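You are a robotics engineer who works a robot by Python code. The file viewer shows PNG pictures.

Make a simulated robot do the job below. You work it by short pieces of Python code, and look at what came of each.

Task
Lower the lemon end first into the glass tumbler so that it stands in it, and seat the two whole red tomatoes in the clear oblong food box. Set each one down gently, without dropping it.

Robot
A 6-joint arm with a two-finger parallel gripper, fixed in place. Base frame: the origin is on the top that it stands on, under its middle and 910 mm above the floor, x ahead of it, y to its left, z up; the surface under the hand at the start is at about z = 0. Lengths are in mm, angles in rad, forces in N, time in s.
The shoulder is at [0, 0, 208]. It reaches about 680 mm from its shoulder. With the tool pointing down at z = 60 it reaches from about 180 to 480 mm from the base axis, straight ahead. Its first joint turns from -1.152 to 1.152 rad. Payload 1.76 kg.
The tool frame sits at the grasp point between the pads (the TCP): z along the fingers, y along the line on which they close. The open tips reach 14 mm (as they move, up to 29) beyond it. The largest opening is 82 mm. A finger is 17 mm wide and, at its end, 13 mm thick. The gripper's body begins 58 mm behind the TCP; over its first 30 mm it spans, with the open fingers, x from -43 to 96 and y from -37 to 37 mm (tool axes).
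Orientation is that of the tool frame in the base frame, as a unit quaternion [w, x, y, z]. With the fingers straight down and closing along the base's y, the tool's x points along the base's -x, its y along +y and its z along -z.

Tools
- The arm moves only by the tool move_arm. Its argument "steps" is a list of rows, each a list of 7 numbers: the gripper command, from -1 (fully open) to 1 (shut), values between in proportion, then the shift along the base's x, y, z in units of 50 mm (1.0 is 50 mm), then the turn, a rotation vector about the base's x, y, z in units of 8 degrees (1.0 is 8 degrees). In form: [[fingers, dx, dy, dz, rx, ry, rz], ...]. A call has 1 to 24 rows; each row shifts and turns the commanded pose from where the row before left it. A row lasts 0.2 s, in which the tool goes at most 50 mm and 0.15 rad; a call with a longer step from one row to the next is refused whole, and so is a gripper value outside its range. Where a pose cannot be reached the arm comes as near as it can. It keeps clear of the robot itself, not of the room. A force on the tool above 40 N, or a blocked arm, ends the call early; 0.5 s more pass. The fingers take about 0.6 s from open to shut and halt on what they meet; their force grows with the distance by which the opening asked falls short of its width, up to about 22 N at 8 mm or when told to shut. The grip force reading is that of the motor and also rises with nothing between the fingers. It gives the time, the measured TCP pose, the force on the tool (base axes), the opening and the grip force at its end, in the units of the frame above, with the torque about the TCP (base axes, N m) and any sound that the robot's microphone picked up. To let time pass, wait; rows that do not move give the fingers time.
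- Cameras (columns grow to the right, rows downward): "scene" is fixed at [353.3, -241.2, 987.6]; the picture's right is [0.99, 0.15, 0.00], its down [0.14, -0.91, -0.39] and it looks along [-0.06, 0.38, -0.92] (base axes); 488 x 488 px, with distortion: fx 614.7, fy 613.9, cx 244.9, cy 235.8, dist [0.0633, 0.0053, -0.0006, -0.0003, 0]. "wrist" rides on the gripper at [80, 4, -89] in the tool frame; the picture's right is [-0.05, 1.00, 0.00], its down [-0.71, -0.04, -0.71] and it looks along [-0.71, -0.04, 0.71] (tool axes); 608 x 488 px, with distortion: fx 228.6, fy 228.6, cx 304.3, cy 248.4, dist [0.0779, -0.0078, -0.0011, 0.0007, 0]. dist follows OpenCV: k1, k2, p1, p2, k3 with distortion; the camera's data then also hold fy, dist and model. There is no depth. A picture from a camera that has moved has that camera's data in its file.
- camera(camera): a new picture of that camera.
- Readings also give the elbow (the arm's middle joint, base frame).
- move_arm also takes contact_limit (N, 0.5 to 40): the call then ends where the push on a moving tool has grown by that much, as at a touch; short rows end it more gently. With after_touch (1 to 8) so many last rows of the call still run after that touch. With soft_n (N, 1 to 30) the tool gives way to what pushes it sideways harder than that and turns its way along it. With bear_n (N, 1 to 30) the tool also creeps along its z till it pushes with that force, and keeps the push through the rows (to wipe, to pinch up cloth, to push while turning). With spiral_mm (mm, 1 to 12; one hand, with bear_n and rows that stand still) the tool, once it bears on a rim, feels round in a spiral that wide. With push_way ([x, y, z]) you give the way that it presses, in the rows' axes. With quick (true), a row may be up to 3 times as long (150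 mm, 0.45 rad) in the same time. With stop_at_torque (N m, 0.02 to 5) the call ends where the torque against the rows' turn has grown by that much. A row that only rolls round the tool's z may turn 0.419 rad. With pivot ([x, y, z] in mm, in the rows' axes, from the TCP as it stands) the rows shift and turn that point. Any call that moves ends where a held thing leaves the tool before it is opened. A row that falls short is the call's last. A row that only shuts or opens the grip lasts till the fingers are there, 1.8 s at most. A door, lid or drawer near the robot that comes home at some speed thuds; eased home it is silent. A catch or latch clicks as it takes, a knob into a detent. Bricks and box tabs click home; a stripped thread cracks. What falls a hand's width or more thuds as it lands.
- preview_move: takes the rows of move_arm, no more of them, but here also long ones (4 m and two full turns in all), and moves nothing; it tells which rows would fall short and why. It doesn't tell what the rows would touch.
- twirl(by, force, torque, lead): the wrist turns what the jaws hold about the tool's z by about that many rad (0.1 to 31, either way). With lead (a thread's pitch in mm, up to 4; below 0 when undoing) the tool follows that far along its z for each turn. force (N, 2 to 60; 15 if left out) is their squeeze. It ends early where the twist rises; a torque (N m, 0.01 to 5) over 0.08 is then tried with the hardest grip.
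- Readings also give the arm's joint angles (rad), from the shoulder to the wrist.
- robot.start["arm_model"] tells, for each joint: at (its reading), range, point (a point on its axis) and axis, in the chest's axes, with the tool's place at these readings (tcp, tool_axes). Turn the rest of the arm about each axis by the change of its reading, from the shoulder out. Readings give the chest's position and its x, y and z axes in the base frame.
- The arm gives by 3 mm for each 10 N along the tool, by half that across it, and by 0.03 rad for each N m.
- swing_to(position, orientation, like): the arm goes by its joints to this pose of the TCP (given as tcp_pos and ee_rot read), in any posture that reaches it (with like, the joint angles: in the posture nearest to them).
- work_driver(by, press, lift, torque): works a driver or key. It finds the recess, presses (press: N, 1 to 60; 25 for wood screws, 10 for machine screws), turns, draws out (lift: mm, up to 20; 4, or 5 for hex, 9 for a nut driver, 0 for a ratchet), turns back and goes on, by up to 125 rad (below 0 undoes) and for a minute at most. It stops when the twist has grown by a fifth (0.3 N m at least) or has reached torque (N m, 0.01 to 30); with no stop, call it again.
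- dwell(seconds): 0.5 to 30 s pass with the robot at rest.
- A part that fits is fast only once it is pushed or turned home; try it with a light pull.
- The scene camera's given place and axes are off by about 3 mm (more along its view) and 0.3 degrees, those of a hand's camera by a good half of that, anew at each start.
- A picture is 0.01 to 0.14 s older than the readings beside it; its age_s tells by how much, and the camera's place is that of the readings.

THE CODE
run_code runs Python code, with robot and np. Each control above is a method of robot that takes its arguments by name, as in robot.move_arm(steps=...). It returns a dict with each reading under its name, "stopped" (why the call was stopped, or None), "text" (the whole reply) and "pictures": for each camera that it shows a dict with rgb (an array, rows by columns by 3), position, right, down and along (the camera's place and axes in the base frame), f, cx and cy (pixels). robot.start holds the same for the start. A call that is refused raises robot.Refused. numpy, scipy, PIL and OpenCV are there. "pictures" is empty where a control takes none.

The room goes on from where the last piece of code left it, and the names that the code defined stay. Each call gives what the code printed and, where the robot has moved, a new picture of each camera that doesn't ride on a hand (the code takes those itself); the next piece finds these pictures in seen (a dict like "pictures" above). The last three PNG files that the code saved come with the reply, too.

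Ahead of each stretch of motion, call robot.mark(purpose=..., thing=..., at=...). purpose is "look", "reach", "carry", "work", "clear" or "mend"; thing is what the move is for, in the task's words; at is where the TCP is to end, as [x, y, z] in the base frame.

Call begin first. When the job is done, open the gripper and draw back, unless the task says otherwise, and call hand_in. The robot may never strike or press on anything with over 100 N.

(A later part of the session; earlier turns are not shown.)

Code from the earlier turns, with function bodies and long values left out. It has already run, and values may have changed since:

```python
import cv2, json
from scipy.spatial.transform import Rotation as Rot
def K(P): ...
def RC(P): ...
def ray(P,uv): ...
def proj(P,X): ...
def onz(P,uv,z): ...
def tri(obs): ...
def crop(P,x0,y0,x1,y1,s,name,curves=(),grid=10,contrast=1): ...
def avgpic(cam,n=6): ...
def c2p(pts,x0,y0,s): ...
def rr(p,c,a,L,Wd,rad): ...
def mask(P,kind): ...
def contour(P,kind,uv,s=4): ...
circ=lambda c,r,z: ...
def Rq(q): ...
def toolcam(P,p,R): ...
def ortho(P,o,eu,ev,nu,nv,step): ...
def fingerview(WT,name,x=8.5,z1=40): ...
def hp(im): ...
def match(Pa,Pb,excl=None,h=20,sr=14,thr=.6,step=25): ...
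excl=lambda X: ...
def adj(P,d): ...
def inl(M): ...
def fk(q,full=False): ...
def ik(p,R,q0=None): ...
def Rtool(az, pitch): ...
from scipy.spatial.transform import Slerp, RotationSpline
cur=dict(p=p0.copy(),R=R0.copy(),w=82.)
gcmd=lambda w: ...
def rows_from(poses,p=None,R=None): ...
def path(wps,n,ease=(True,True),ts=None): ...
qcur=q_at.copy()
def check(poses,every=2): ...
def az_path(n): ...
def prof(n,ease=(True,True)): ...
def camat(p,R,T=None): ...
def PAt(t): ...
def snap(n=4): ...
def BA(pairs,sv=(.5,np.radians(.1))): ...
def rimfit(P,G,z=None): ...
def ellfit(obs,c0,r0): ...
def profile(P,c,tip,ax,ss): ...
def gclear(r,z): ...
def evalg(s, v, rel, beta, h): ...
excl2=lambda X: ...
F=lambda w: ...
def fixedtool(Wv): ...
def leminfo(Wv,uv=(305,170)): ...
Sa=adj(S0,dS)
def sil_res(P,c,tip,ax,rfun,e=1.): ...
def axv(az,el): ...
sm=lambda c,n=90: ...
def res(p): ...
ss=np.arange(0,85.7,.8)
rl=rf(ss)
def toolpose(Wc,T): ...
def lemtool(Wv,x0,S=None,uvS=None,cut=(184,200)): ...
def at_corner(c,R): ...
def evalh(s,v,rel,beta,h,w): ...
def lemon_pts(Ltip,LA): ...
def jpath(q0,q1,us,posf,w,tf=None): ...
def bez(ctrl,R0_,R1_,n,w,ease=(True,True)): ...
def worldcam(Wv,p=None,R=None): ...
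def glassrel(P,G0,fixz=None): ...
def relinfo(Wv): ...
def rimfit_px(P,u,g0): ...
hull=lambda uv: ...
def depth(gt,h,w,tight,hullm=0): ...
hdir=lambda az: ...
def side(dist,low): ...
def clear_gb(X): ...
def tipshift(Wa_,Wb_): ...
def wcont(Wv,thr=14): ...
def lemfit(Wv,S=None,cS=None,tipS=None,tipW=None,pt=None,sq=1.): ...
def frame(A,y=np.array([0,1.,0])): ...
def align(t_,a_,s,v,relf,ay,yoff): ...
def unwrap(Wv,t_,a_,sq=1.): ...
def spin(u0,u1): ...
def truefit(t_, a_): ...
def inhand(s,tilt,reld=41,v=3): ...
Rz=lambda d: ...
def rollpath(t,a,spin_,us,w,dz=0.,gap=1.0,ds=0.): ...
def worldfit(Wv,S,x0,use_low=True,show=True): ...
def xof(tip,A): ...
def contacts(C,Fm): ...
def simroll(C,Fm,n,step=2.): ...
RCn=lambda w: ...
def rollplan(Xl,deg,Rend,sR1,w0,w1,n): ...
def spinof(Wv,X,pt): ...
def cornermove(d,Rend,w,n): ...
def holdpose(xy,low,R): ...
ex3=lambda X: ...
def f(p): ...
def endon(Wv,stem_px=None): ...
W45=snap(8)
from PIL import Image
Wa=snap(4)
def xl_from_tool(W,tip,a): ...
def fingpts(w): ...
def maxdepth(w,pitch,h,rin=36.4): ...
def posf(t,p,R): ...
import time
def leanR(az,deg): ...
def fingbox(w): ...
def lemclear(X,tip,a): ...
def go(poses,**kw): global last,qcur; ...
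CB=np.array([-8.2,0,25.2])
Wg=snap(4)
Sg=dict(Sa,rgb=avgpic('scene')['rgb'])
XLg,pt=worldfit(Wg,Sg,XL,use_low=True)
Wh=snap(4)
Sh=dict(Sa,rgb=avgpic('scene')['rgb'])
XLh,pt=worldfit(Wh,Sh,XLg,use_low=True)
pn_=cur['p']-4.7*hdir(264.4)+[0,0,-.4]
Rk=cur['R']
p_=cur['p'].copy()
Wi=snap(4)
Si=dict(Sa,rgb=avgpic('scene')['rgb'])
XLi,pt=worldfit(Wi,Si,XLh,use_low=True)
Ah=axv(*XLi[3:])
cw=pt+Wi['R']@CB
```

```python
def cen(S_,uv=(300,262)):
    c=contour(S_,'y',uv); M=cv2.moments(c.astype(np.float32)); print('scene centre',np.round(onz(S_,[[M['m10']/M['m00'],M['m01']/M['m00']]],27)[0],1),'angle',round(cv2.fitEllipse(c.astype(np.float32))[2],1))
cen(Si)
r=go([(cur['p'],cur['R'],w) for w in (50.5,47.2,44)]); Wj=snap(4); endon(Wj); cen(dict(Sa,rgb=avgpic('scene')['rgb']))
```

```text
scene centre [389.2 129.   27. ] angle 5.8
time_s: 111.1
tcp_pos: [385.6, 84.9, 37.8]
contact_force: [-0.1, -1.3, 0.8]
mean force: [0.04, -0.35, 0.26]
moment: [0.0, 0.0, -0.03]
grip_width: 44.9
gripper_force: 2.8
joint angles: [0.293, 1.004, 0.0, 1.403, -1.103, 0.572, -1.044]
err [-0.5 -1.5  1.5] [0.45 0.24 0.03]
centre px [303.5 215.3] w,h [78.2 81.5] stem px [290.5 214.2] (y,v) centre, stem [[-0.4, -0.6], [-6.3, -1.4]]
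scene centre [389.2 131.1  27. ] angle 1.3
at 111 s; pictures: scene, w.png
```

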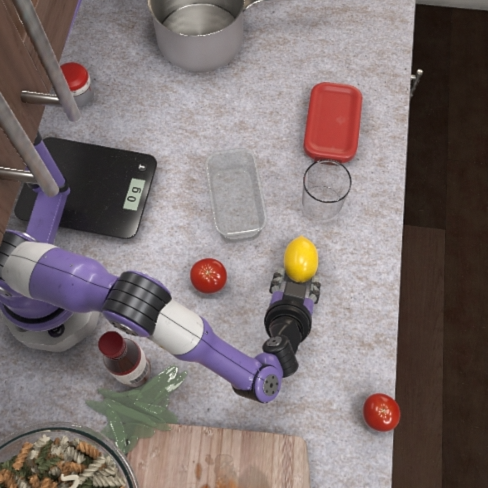

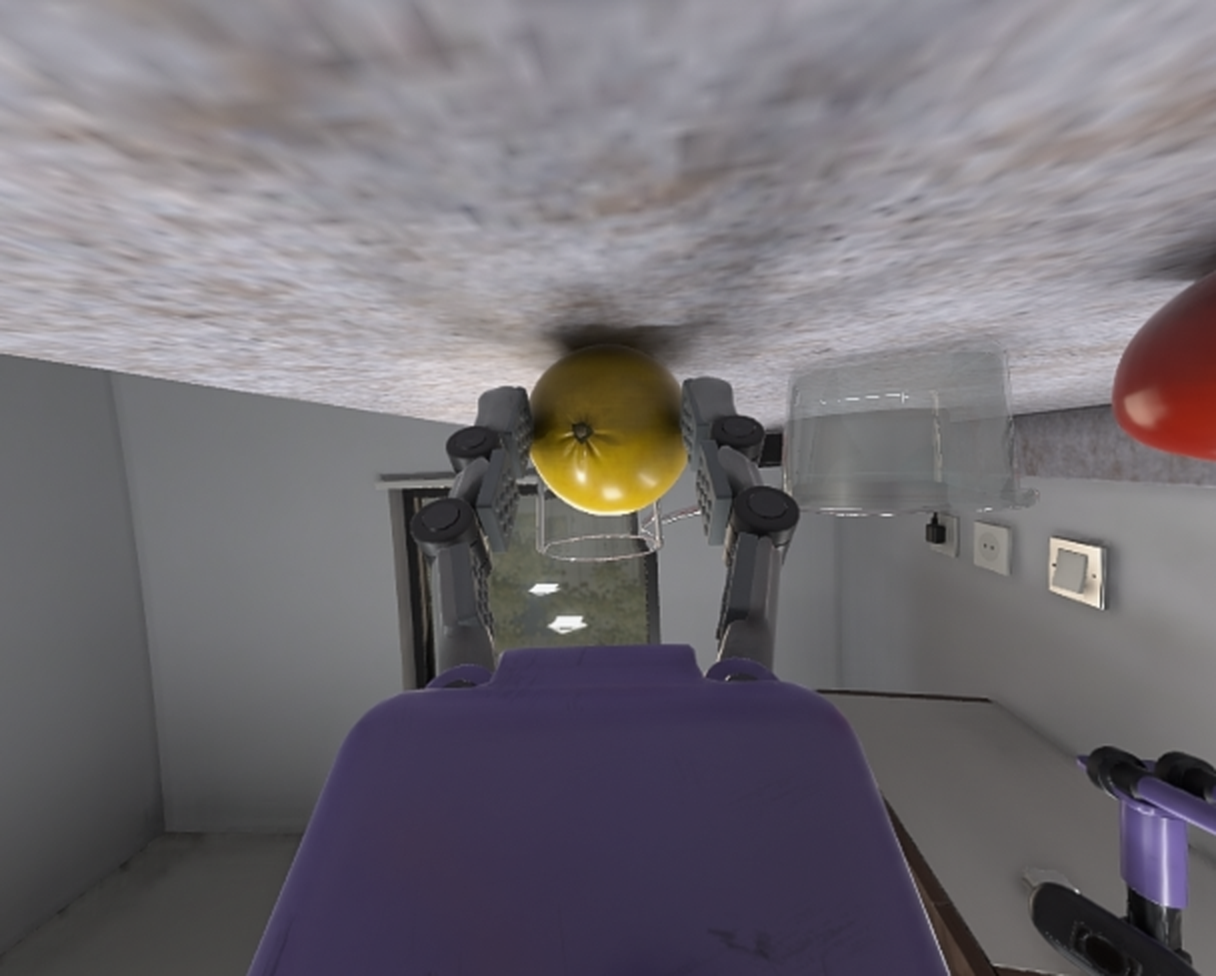

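```python
def endview(W,half=34,res=12,dd=17):
    T=fixedtool(W); c=contour(W,'y',(318,210)); e=cv2.fitEllipse(c.astype(np.float32)); d=ray(T,e[0])[0]; d/=np.linalg.norm(d)
    ex=np.array([0,1.,0]); ex-=d*(ex@d); ex/=np.linalg.norm(ex); ey=np.cross(d,ex)
    g=np.arange(-half,half,1/res); X=T['position']+d*160+g[None,:,None]*ex+g[:,None,None]*ey
    u=proj(T,X.reshape(-1,3)).reshape(len(g),len(g),2).astype(np.float32)
    im=cv2.remap(np.asarray(W['rgb']).astype(np.float32),u[...,0],u[...,1],cv2.INTER_CUBIC)
    return np.clip(im*1.35,0,255).astype(np.uint8)
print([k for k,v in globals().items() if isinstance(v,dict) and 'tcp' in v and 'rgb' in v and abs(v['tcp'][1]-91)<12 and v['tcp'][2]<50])
Image.fromarray(np.vstack([np.hstack([endview(W45),endview(Wa)]),np.hstack([endview(Wg),endview(Wi)])])).save('b.png')
```

```text
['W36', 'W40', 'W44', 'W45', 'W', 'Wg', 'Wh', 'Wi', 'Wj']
at 111 s; pictures: b.png
```

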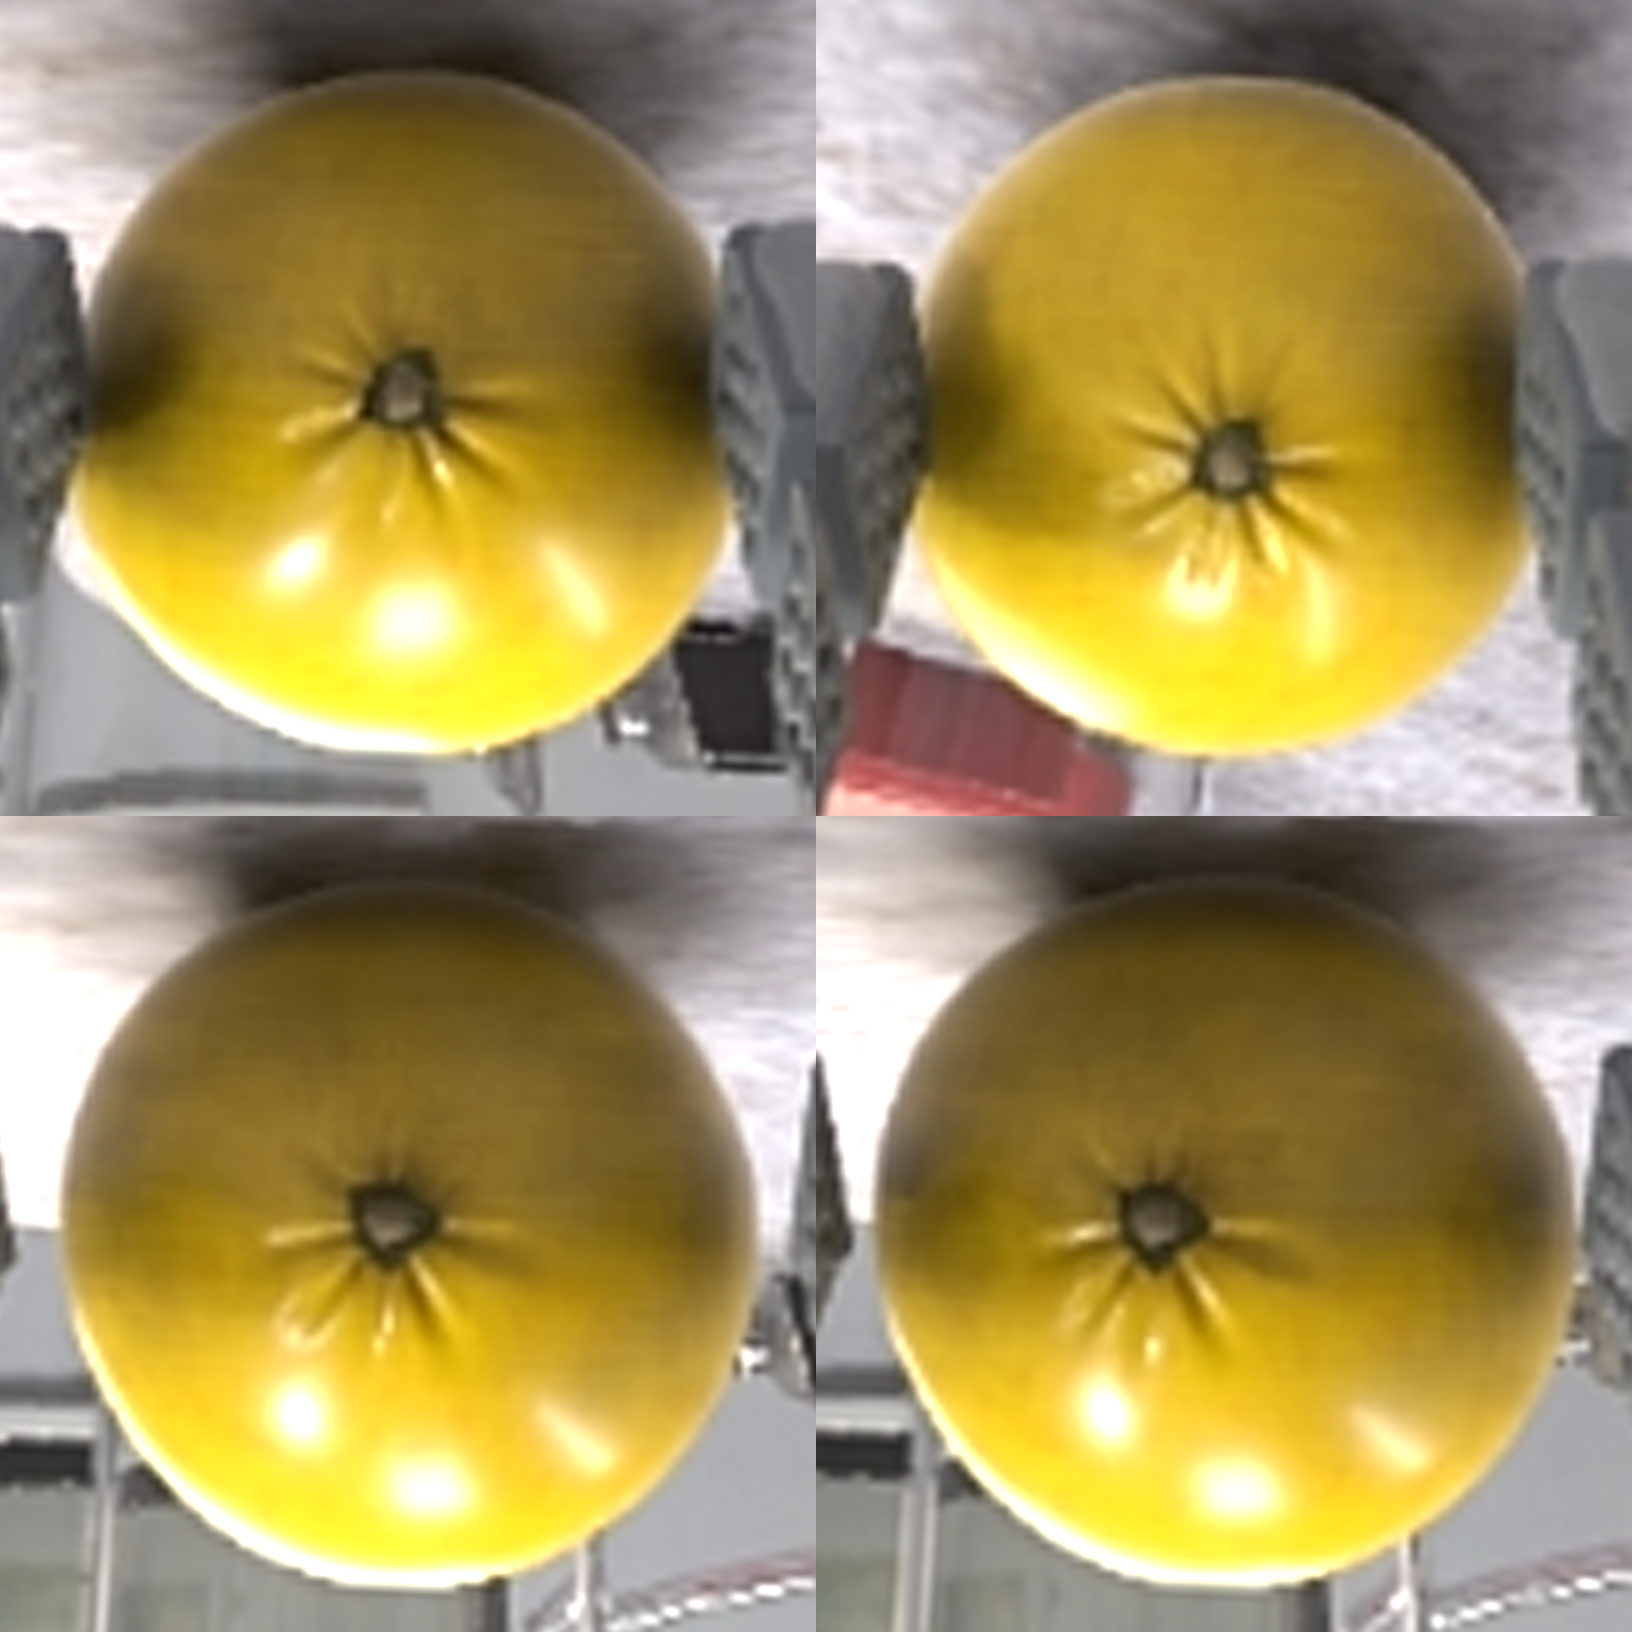

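```python
from scipy.spatial import ConvexHull
rs=np.random.default_rng(0)
def mkhull(N):
    s=np.clip(np.repeat(np.linspace(0,85.6,44),36)+rs.normal(0,.5,44*36),0,85.6); a=rs.uniform(0,2*np.pi,len(s))
    r=np.interp(s,ss,rl)*(1+.008*np.cos(2*a+rs.uniform(0,6))+.008*np.cos(3*a+rs.uniform(0,6)))+.25
    return ConvexHull(np.c_[r*np.cos(a),s,r*np.sin(a)],qhull_options=f'TA{N-4} Qt').equations
# lemon frame: X lateral (+x world side), Y=s (toward the stem), Z up.  grip: roll phi (deg, +X contact moves up), yaw psi (+X contact toward the stem), s, v
rel_=np.radians(38); e1=np.array([np.sin(rel_),-np.cos(rel_)]); e2=np.array([np.cos(rel_),np.sin(rel_)])
PB=np.r_[[[0,0]],np.outer(np.arange(.5,9,.5),e1),np.outer(np.arange(.5,4,.5),e2)]
def rollE(E,phi):
    c,s=np.cos(np.radians(phi)),np.sin(np.radians(phi)); return np.c_[E[:,0]*c+E[:,2]*s,E[:,1],-E[:,0]*s+E[:,2]*c,E[:,3]]
def grip(E,phi,psi,s,v):
    E=rollE(E,phi); c,sn=np.cos(np.radians(psi)),np.sin(np.radians(psi))
    nx=E[:,0]*c+E[:,1]*sn; ny=-E[:,0]*sn+E[:,1]*c; nz=E[:,2]; d=E[:,3]+E[:,1]*s+E[:,2]*v; C=[];Gd=[]
    for sg in (1,-1):
        m=sg*nx>.3; g=-np.c_[ny[m],nz[m]]/(sg*nx[m])[:,None]; Y=PB@g.T-d[m]/(sg*nx[m]); y=Y.min(1); k=y.argmax(); gr=g[Y[k].argmin()]
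        if k>0:
            e=e1 if k<=17 else e2; ga=g[Y[k-1 if k!=18 else 0].argmin()]; gb=g[Y[min(k+1,len(PB)-1) if k!=17 else k].argmin()]; a_,b_=ga@e,gb@e
            if a_-b_>1e-6: gr=(ga*-b_+gb*a_)/(a_-b_)
        C.append([sg*y[k],*PB[k]]); Gd.append(np.r_[sg,-gr]/np.sqrt(1+gr@gr))
    C=np.array(C); ch=C[0]-C[1]; ch/=np.linalg.norm(ch)
    return C[0,0]-C[1,0],-(C[0,0]+C[1,0])/2,np.degrees(np.arccos(Gd[0]@ch)),np.degrees(np.arccos(-Gd[1]@ch))
from scipy.stats import norm
t0=time.time(); post=[]
while time.time()-t0<40:
    N=int(rs.choice([32,48,64,96,128,256]))
    try: E0=mkhull(N)
    except Exception as ex: print(ex); break
    for ph0 in rs.uniform(0,360,25):
        E=rollE(E0,ph0); ds=rs.normal(0,.8); ao=rs.normal(0,.3); sq=rs.normal(0,.4); py=rs.normal(0,1.2); fa=rs.uniform(21,29); n=lambda:ds+rs.normal(0,.5)
        n2=n(); b=grip(E,0,10+py,67.3+n2,.8); ll=-.5*((b[0]-45.9-sq)/.5)**2-.5*((b[1]-3.35-ao)/.45)**2
        if ll<-5: continue
        n1=n(); a=grip(E,0,4.7+py,69.6+n1,1.3); ll+=-.5*((a[0]-45-sq)/.5)**2-.5*((a[1]-1.75-ao)/.45)**2
        if ll<-6: continue
        a0=grip(E,0,.4+py,66.8+n1,1.3); b0=grip(E,0,5.6+py,64.9+n2,.8)
        ll+=norm.logcdf((a0[2]-fa)/1.5)+norm.logcdf((b0[2]-fa)/1.5)+norm.logcdf((fa+4-a0[3])/2)+norm.logcdf((fa+4-b0[3])/2)
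        if ll<-7: continue
        for _ in range(4):
            c=grip(E,-58+rs.normal(0,5),-1.5+rs.normal(0,1.2),67.5+n(),1.9); l2=ll-.5*((c[0]-47.2-sq)/.5)**2-.5*((c[1]+.5-ao)/.5)**2+norm.logcdf((fa-max(c[2:]))/.5)
            if l2>-8: post.append((np.exp(l2),E,N,fa,ds,sq,py))
wts=np.array([p[0] for p in post]); print(len(post),'ESS',wts.sum()**2/(wts**2).sum())
for N in (32,48,64,96,128,256): print(N,round(sum(p[0] for p in post if p[2]==N)/wts.sum(),2))
print('friction angle',np.average([p[3] for p in post],weights=wts),'ds',np.average([p[4] for p in post],weights=wts))
```

```text
921 ESS 174.6935878840079
32 0.01
48 0.03
64 0.13
96 0.31
128 0.29
256 0.24
friction angle 26.10116791616225 ds -0.1028573950324424
at 111 s; pictures: none, as the robot has not moved
```

```python
sel=[post[i] for i in rs.choice(len(post),110,p=wts/wts.sum())]
def gap(w,s): return max(0,79.8-s-np.interp(w,[44,45.5,46.2,47,48,50],[15.5,13.5,11,7.5,4,2]))
t0=time.time(); res=[]
for phi in (-58,-20,-12,0,12,20):
    for psi in (-8,-4,0,4):
        for s in (62.5,63.5,64.5,65.5,66.5):
            o=[]
            for w_,E,N,fa,ds,sq,py in sel:
                s_=s+ds+rs.normal(0,.6); g=grip(E,phi+rs.normal(0,2),psi+py+rs.normal(0,2),s_,rs.normal(0,.8)); o.append((max(g[2:])<fa-2.3,g[0]-sq-3.0,gap(g[0]-sq-3.0,s_)))
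            o=np.array(o); h=o[:,0]>0
            res.append((phi,psi,s,h.mean(),(h&(o[:,2]<7)).mean(),o[h,1].mean() if h.any() else 0,o[h,2].mean() if h.any() else 0))
res=np.array(res); np.set_printoptions(suppress=True,linewidth=150)
for phi in (-58,-20,-12,0,12,20):
    m=res[res[:,0]==phi]; print(np.round(m[np.argsort(-m[:,4])[:3]],2))
print(np.round(res[res[:,1]==0],2)); print(time.time()-t0)
```

```text
[[-58.    -4.    65.5    0.47   0.43  45.68   2.81]
 [-58.    -4.    64.5    0.52   0.37  46.21   5.03]
 [-58.    -4.    66.5    0.32   0.32  44.93   0.82]]
[[-20.     0.    65.5    0.45   0.33  46.13   4.36]
 [-20.    -4.    65.5    0.39   0.31  46.2    4.51]
 [-20.    -8.    65.5    0.31   0.25  46.02   4.18]]
[[-12.     0.    65.5    0.38   0.35  46.02   3.54]
 [-12.    -4.    65.5    0.45   0.34  46.3    4.8 ]
 [-12.     0.    66.5    0.32   0.32  45.45   1.56]]
[[ 0.   -4.   65.5   0.31  0.23 46.27  4.25]
 [ 0.   -4.   64.5   0.52  0.18 46.98  7.7 ]
 [ 0.    0.   64.5   0.41  0.18 46.9   7.48]]
[[12.   -4.   64.5   0.35  0.17 47.03  7.89]
 [12.   -4.   65.5   0.25  0.16 46.47  5.14]
 [12.    0.   65.5   0.22  0.15 45.86  3.87]]
[[20.    0.   64.5   0.4   0.24 46.42  6.03]
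 [20.   -4.   64.5   0.41  0.2  46.7   7.23]
 [20.   -4.   65.5   0.25  0.2  45.68  3.12]]
[[-58.     0.    62.5    0.55   0.05  47.68  11.64]
 [-58.     0.    63.5    0.58   0.17  47.02   8.68]
 [-58.     0.    64.5    0.49   0.26  46.46   6.15]
 [-58.     0.    65.5    0.38   0.32  45.97   3.41]
 [-58.     0.    66.5    0.28   0.27  44.99   1.  ]
 [-20.     0.    62.5    0.68   0.06  47.79  12.17]
 [-20.     0.    63.5    0.59   0.14  47.28   9.66]
 [-20.     0.    64.5    0.5    0.21  46.77   7.28]
 [-20.     0.    65.5    0.45   0.33  46.13   4.36]
 [-20.     0.    66.5    0.23   0.22  45.59   1.73]
 [-12.     0.    62.5    0.74   0.04  47.83  12.34]
 [-12.     0.    63.5    0.59   0.13  47.13   9.19]
 [-12.     0.    64.5    0.52   0.29  46.58   6.25]
 [-12.     0.    65.5    0.38   0.35  46.02   3.54]
 [-12.     0.    66.5    0.32   0.32  45.45   1.56]
 [  0.     0.    62.5    0.67   0.02  48.13  13.09]
 [  0.     0.    63.5    0.63   0.06  47.56  10.49]
 [  0.     0.    64.5    0.41   0.18  46.9    7.48]
 [  0.     0.    65.5    0.22   0.16  46.43   4.84]
 [  0.     0.    66.5    0.09   0.09  45.51   1.21]
 [ 12.     0.    62.5    0.63   0.05  47.89  12.02]
 [ 12.     0.    63.5    0.48   0.05  47.77  11.14]
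 [ 12.     0.    64.5    0.34   0.11  47.     7.89]
 [ 12.     0.    65.5    0.22   0.15  45.86   3.87]
 [ 12.     0.    66.5    0.07   0.07  45.58   2.35]
 [ 20.     0.    62.5    0.57   0.07  47.78  11.62]
 [ 20.     0.    63.5    0.45   0.14  46.98   8.58]
 [ 20.     0.    64.5    0.4    0.24  46.42   6.03]
 [ 20.     0.    65.5    0.24   0.2   45.78   3.76]
 [ 20.     0.    66.5    0.16   0.16  44.37   0.73]]
1.4793729782104492
at 111 s; pictures: none, as the robot has not moved
```

```python
Sj=dict(Sa,rgb=avgpic('scene')['rgb']); XLj,pt=worldfit(Wj,Sj,XLi,use_low=True,show=False); print(np.degrees(XLj[3:]),pt-cur['p'])
Aj=axv(*XLj[3:]); cw=pt+Wj['R']@CB; print('corner',cw,'s',(cw-XLj[:3])@Aj,'off axis',cw-XLj[:3]-((cw-XLj[:3])@Aj)*Aj)
def endpose(X,phi,psi,s,rel=39,bias=np.zeros(3)):
    A=axv(*X[3:]); R=Rtool(np.degrees(X[3]),180-rel-np.degrees(X[4])); up=np.array([0,0,1.])-A*A[2]
    R=Rot.from_rotvec(A*np.radians(phi)).as_matrix()@Rot.from_rotvec(up/np.linalg.norm(up)*np.radians(-psi)).as_matrix()@R
    return X[:3]+s*A-R@CB-bias,R
for phi in (0,-10,-14,-18):
    for rel in (38,44):
        p,R=endpose(XLj,phi,0,64.8,rel); q,e=ik(p,R,qcur); print(phi,rel,'y axis',np.round(R[:,1],2),np.round(q,2),round(e,1),'finger low',round((p+fingbox(55)@R.T)[:,2].min(),1),'cam',round((p+R@[80,4,-89])[2],1))
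```

```text
world tip [385.5 177.1  23.6] axis [ 0.079 -0.995  0.061] lean 93.5 centre [389.2 130.3  26.5] 79 77 0.47
in tool: tip [-47.5  10.   79.1] axis [ 0.585 -0.175 -0.792] centre [-20.    1.8  41.9] s,v 76.9 -12.9 rel 143.5
[274.54037671   3.50208547] [ 0.46519191 -0.99791692  1.76497482]
corner [388.94460563 109.8531385   28.13529646] s 67.43090153457652 off axis [-1.84128138 -0.12088667  0.4126118 ]
0 38 y axis [-1.   -0.08  0.  ] [ 0.26  1.16  1.06 -1.29  0.74 -0.9 ] 0.0 finger low 14.0 cam 37.2
0 44 y axis [-1.   -0.08  0.  ] [ 0.22  1.06  1.16 -1.14  0.78 -0.97] 0.0 finger low 15.1 cam 52.2
-10 38 y axis [-0.98 -0.07  0.17] [ 0.25  1.29  0.81 -1.47  0.82 -0.54] 8.4 finger low 8.4 cam 37.9
-10 44 y axis [-0.98 -0.07  0.17] [ 0.21  1.28  0.75 -1.47  0.9  -0.47] 4.5 finger low 9.6 cam 52.6
-14 38 y axis [-0.97 -0.06  0.24] [ 0.24  1.28  0.83 -1.47  0.83 -0.49] 15.7 finger low 6.2 cam 38.1
-14 44 y axis [-0.97 -0.06  0.24] [ 0.21  1.27  0.77 -1.47  0.91 -0.42] 12.9 finger low 7.3 cam 52.7
-18 38 y axis [-0.95 -0.06  0.31] [ 0.24  1.28  0.84 -1.47  0.84 -0.43] 23.1 finger low 4.0 cam 38.4
-18 44 y axis [-0.95 -0.06  0.31] [ 0.2   1.27  0.78 -1.47  0.92 -0.38] 21.2 finger low 5.1 cam 52.6
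at 111 s; pictures: none, as the robot has not moved
```

```python
cj=XLj[:3]+47*Aj-(pt-cur['p']); p_,R_=cur['p'].copy(),cur['R'].copy(); P5=[]
for t in prof(6):
    M=Rz(-15*t)@Rot.from_rotvec(hdir(274.5)*np.radians(20*t)).as_matrix()
    P5.append((cj+[-9.4*t,.5*t,0]+M@(p_-cj),M@R_,44))
check(P5,5); p,R,_=P5[-1]; print('finger low',(p+fingbox(45)@R.T)[:,2].min(),(p+fingbox(55)@R.T)[:,2].min(),'cam',p+R@[80,4,-89],R[:,1])
robot.mark(purpose="mend",thing="lemon",at=[float(x) for x in p])
r=go(P5+[(p,R,44),(p,R,56)]); time.sleep(.7)
def fitnow(X0,show=False):
    W=snap(4); S=dict(Sa,rgb=avgpic('scene')['rgb']); endon(W); X,pt=worldfit(W,S,X0,use_low=True,show=show); A=axv(*X[3:]); cw=pt+W['R']@CB; s=(cw-X[:3])@A
    print('az,el',np.round(np.degrees(X[3:]),1),'bias',np.round(pt-cur['p'],1),'s',round(s,1),'off axis',np.round(cw-X[:3]-s*A,1)); cen(S,proj(S,[X[:3]+47*A])[0]); return W,S,X,pt-cur['p']
x0=np.r_[XLj[:3]+47*Aj+[-9.4,.5,0]-47*axv(np.radians(260),.04),np.radians(260),.04]
Wk,Sk,XLk,bk=fitnow(x0,True)
```

```text
max step 6.263355627355831 0.10907061433913935
0 [384.  86.  36.] [ 0.29  0.97  1.48 -1.05  0.52 -1.11] 0.0 [[196, -58, 319], [335, -99, 181], [363, -60, 162]] cam [370. -36.  14.]
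5 [362.  90.  34.] [ 0.3   0.77  2.08 -0.91 -0.08 -1.57] 0.0 [[170, -53, 356], [248, -77, 174], [269, -41, 143]] cam [327. -27.   6.]
finger low 0.7384973985958609 0.2274301441591149 cam [318.26583303 -21.26140488  22.1467062 ] [-0.87750998  0.3414911  -0.33668987]
time_s: 112.2
tcp_pos: [372.3, 87.0, 36.7]
contact_force: [-0.6, -0.5, -0.1]
moment: [0.02, 0.02, 0.0]
grip_width: 43.2
gripper_force: 0.5
joint angles: [0.307, 0.84, 0.0, 1.799, -0.953, 0.251, -1.349]
stopped in row 4: the held thing left the tool; the commanded pose is now the measured one
err [0. 0. 0.] [0. 0. 0.]
centre px [303.1 215.9] w,h [77.2 79.8] stem px [291.3 214.3] (y,v) centre, stem [[-0.7, -0.2], [-5.8, -1.3]]
world tip [385.7 181.3  22.6] axis [ 0.001 -0.997  0.082] lean 94.7 centre [385.7 134.5  26.5] 84 76 0.49
in tool: tip [-49.8  12.7  81.4] axis [ 0.572 -0.243 -0.783] centre [-22.9   1.3  44.6] s,v 80.3 -13.7 rel 143.8
az,el [270.    4.7] bias [ 1.6 -0.2 -0.3] s 71.0 off axis [-4.6 -0.1 -1.2]
scene centre [385.5 135.4  27. ] angle 8.2
at 112 s; pictures: scene, w.png, b.png
```

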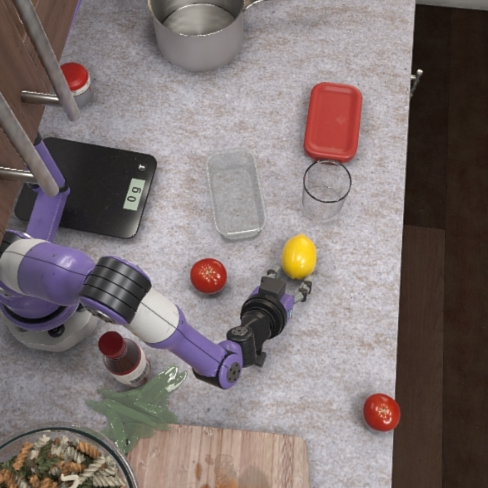

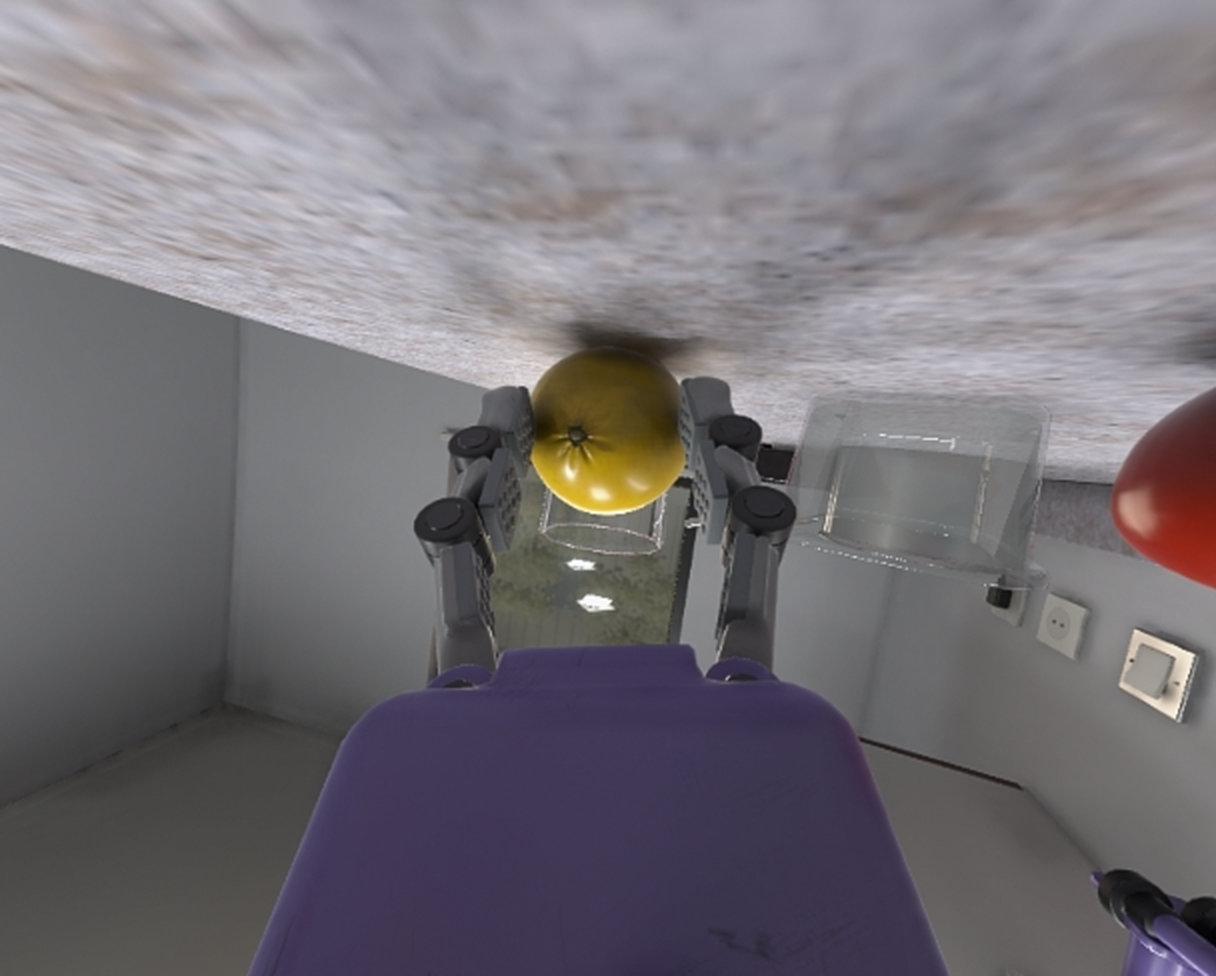

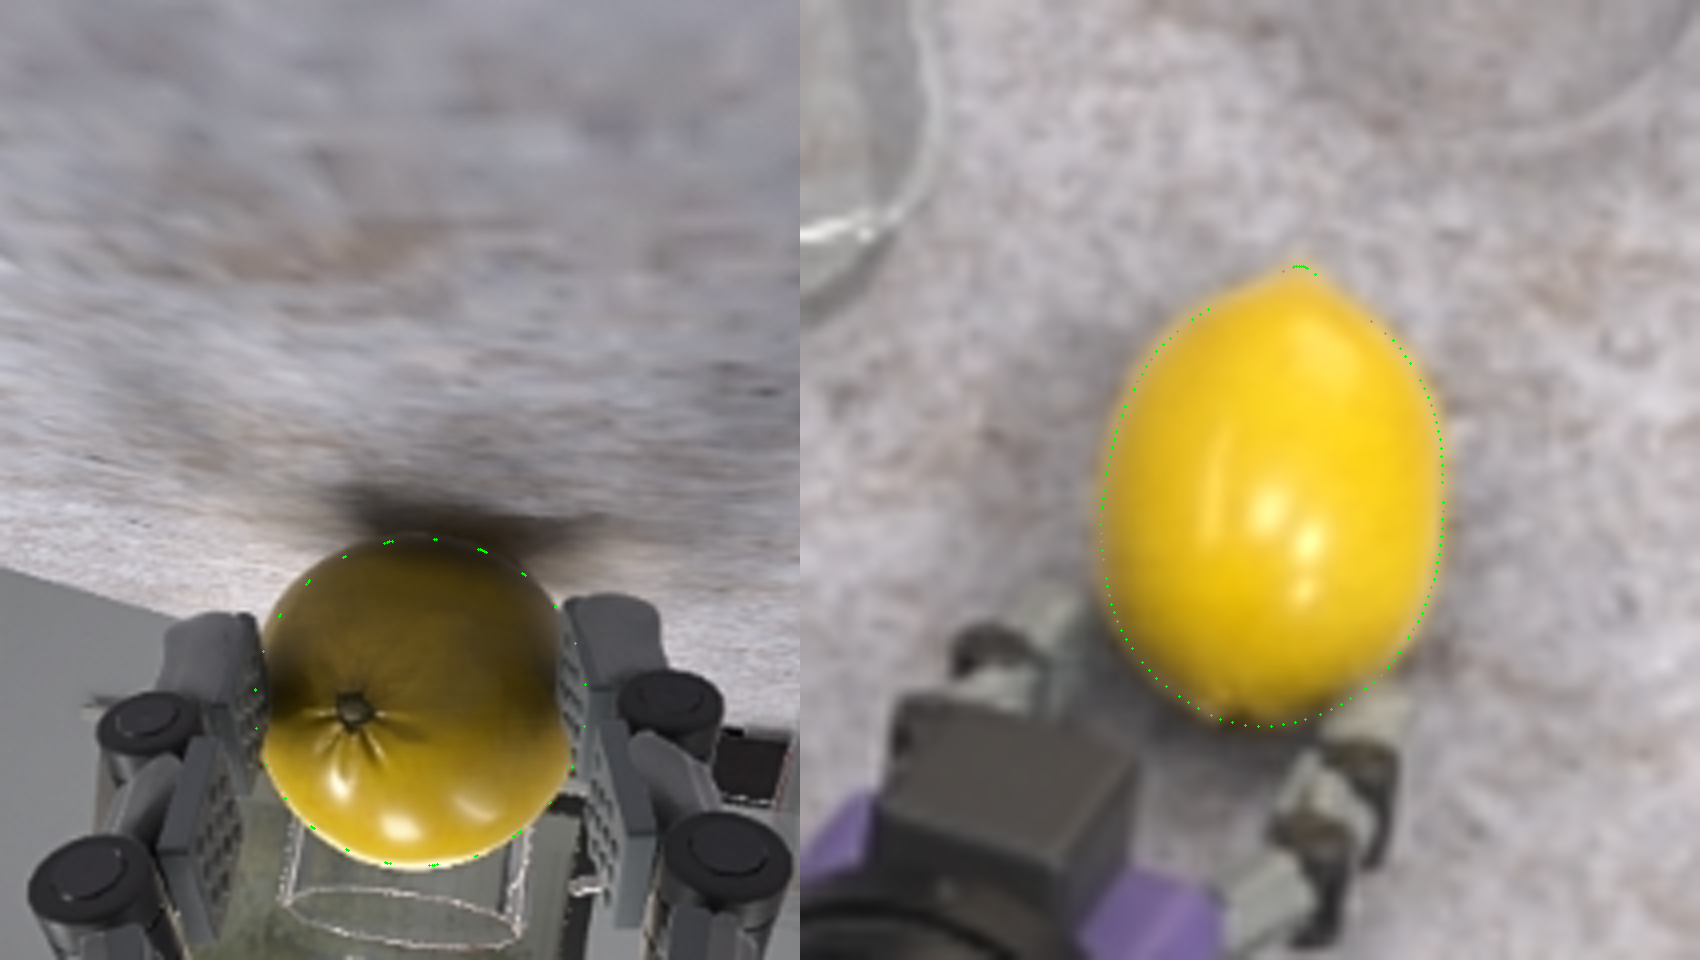

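```python
Ak=axv(np.radians(268.5),np.radians(3.5)); Xk=np.r_[np.array([385.6,134.6,26.6])-47*Ak,np.radians(268.5),np.radians(3.5)]
bias=np.array([.4,-.6,1.5])
for phi in (-5,-7,-9):
    for rel in (38,41):
        p,R=endpose(Xk,phi,0,64.2,rel,bias); q,e=ik(p,R,qcur); print(phi,rel,np.round(q,2),round(e,1),'finger low',round((p+fingbox(55)@R.T)[:,2].min(),1),'cam',round((p+R@[80,4,-89])[2],1))
pe,Re=endpose(Xk,-7,0,64.2,40,bias); pe=pe+[0,0,.5]
cc0=cur['p']+cur['R']@CB; cc1=pe+Re@CB; sl=Slerp([0,1],Rot.from_matrix([cur['R'],Re]))
P6=[(cur['p'].copy(),cur['R'].copy(),58)]+[(cc0+(cc1-cc0)*t-sl(t).as_matrix()@CB,sl(t).as_matrix(),58) for t in prof(6)]; P6.append(P6[-1])
check(P6,3); print([round(lemclear(p+bias+fingbox(w)@R.T,Xk[:3],Ak),1) for p,R,w in P6],[round((p+fingbox(w)@R.T)[:,2].min(),1) for p,R,w in P6]); print(robot.preview_move(steps=rows_from(P6))['text'])
Image.fromarray(np.hstack([endview(Wj),endview(Wk)])).save('b.png')
```

```text
-5 38 [ 0.25  1.09  1.23 -1.19  0.69 -0.88] 0.0 finger low 9.8 cam 36.1
-5 41 [ 0.23  1.05  1.25 -1.14  0.71 -0.89] 0.0 finger low 10.3 cam 43.6
-7 38 [ 0.25  1.12  1.17 -1.23  0.71 -0.8 ] 0.0 finger low 8.7 cam 36.2
-7 41 [ 0.23  1.08  1.19 -1.18  0.74 -0.81] 0.0 finger low 9.2 cam 43.7
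-9 38 [ 0.25  1.15  1.11 -1.28  0.74 -0.72] 0.0 finger low 7.6 cam 36.4
-9 41 [ 0.23  1.12  1.13 -1.23  0.77 -0.73] 0.0 finger low 8.1 cam 43.8
max step 3.7686524915709674 0.09207061076471047
0 [372.  87.  37.] [ 0.31  0.84  1.81 -0.95  0.25 -1.35] 0.0 [[179, -57, 344], [290, -92, 182], [316, -56, 156]] cam [348. -33.  12.]
3 [379.  90.  38.] [ 0.27  0.92  1.55 -1.01  0.5  -1.13] 0.0 [[191, -53, 328], [328, -91, 188], [356, -54, 166]] cam [363. -32.  19.]
6 [385.  94.  38.] [ 0.24  1.09  1.18 -1.2   0.73 -0.81] 0.0 [[210, -51, 293], [372, -91, 183], [397, -47, 171]] cam [379. -30.  24.]
7 [385.  94.  38.] [ 0.24  1.09  1.18 -1.2   0.73 -0.81] 0.0 [[210, -51, 293], [372, -91, 183], [397, -47, 171]] cam [379. -30.  24.]
[5.2, 4.8, 4.1, 3.4, 3.1, 3.1, 3.1, 3.1] [np.float64(8.1), np.float64(8.9), np.float64(10.6), np.float64(13.1), np.float64(12.5), np.float64(10.8), np.float64(9.9), np.float64(9.9)]
every row is in reach
at 112 s; pictures: scene, b.png
```

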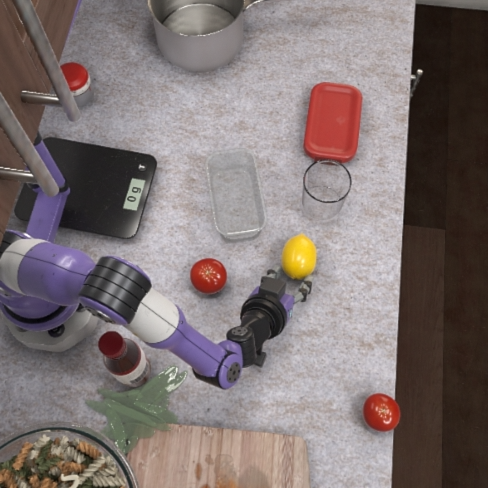

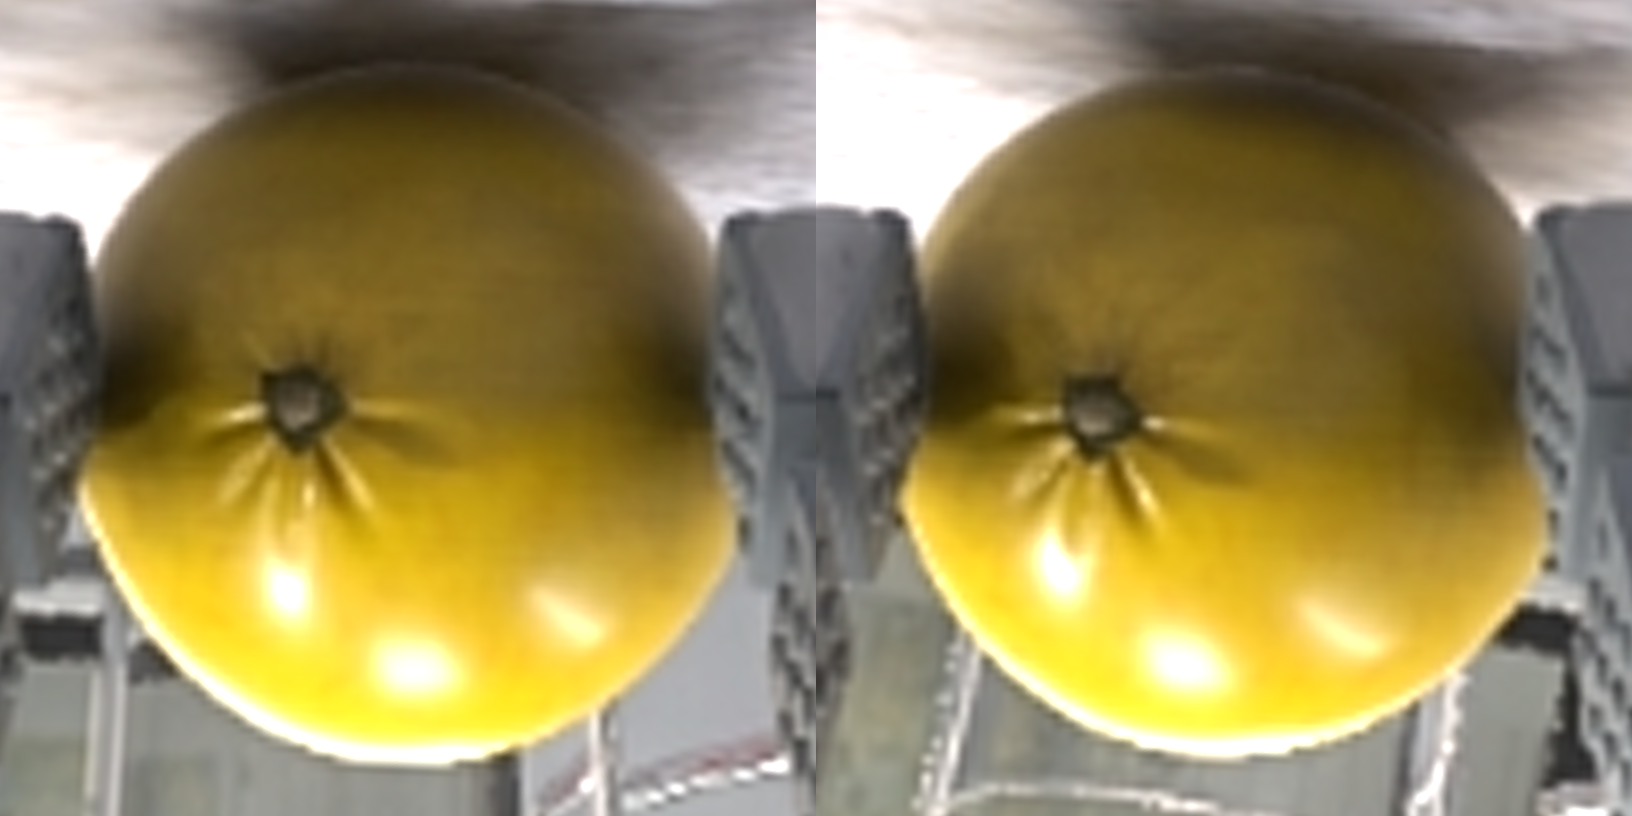

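```python
pe,Re=endpose(Xk,-11,0,64.2,40,bias); pe=pe+[0,0,.5]
cc0=cur['p']+cur['R']@CB; cc1=pe+Re@CB; sl=Slerp([0,1],Rot.from_matrix([cur['R'],Re]))
P6=[(cur['p'].copy(),cur['R'].copy(),58)]+[(cc0+(cc1-cc0)*t-sl(t).as_matrix()@CB,sl(t).as_matrix(),58) for t in prof(7)]; P6.append(P6[-1])
cl=[lemclear(p+bias+fingbox(w)@R.T,Xk[:3],Ak) for p,R,w in P6]; lo=[(p+fingbox(w)@R.T)[:,2].min() for p,R,w in P6]; t=robot.preview_move(steps=rows_from(P6))['text']; print(min(cl),min(lo),t)
assert min(cl)>2 and min(lo)>5 and 'every row' in t
robot.mark(purpose="mend",thing="lemon",at=[float(x) for x in pe])
r=go(P6); time.sleep(.5); Wl,Sl,XLl,bl=fitnow(Xk,True)
```

```text
3.0292705238012445 7.569623635138488 every row is in reach
time_s: 114.6
tcp_pos: [386.6, 95.1, 38.9]
contact_force: [-0.8, 0.0, -0.3]
moment: [-0.03, -0.03, 0.01]
grip_width: 58.4
gripper_force: 0.1
joint angles: [0.241, 1.173, 0.0, 1.03, -1.316, 0.784, -0.63]
err [0.6 1.  1. ] [ 0.15 -0.27  0.04]
centre px [301.8 216.5] w,h [84.8 85.5] stem px [297.4 212.8] (y,v) centre, stem [[-1.6, 0.2], [-2.5, -2.0]]
world tip [387.2 180.3  23. ] axis [ 0.001 -0.998  0.07 ] lean 94.0 centre [387.2 133.5  26.3] 96 70 0.52
in tool: tip [-47.1   0.7  72.9] axis [ 0.63  -0.024 -0.776] centre [-17.5  -0.4  36.4] s,v 71.8 -13.0 rel 140.9
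az,el [270.1   4. ] bias [1.7 0.8 0.6] s 61.6 off axis [-0.8 -0.  -0. ]
scene centre [387.2 135.1  27. ] angle 7.3
at 115 s; pictures: scene, w.png, b.png
```

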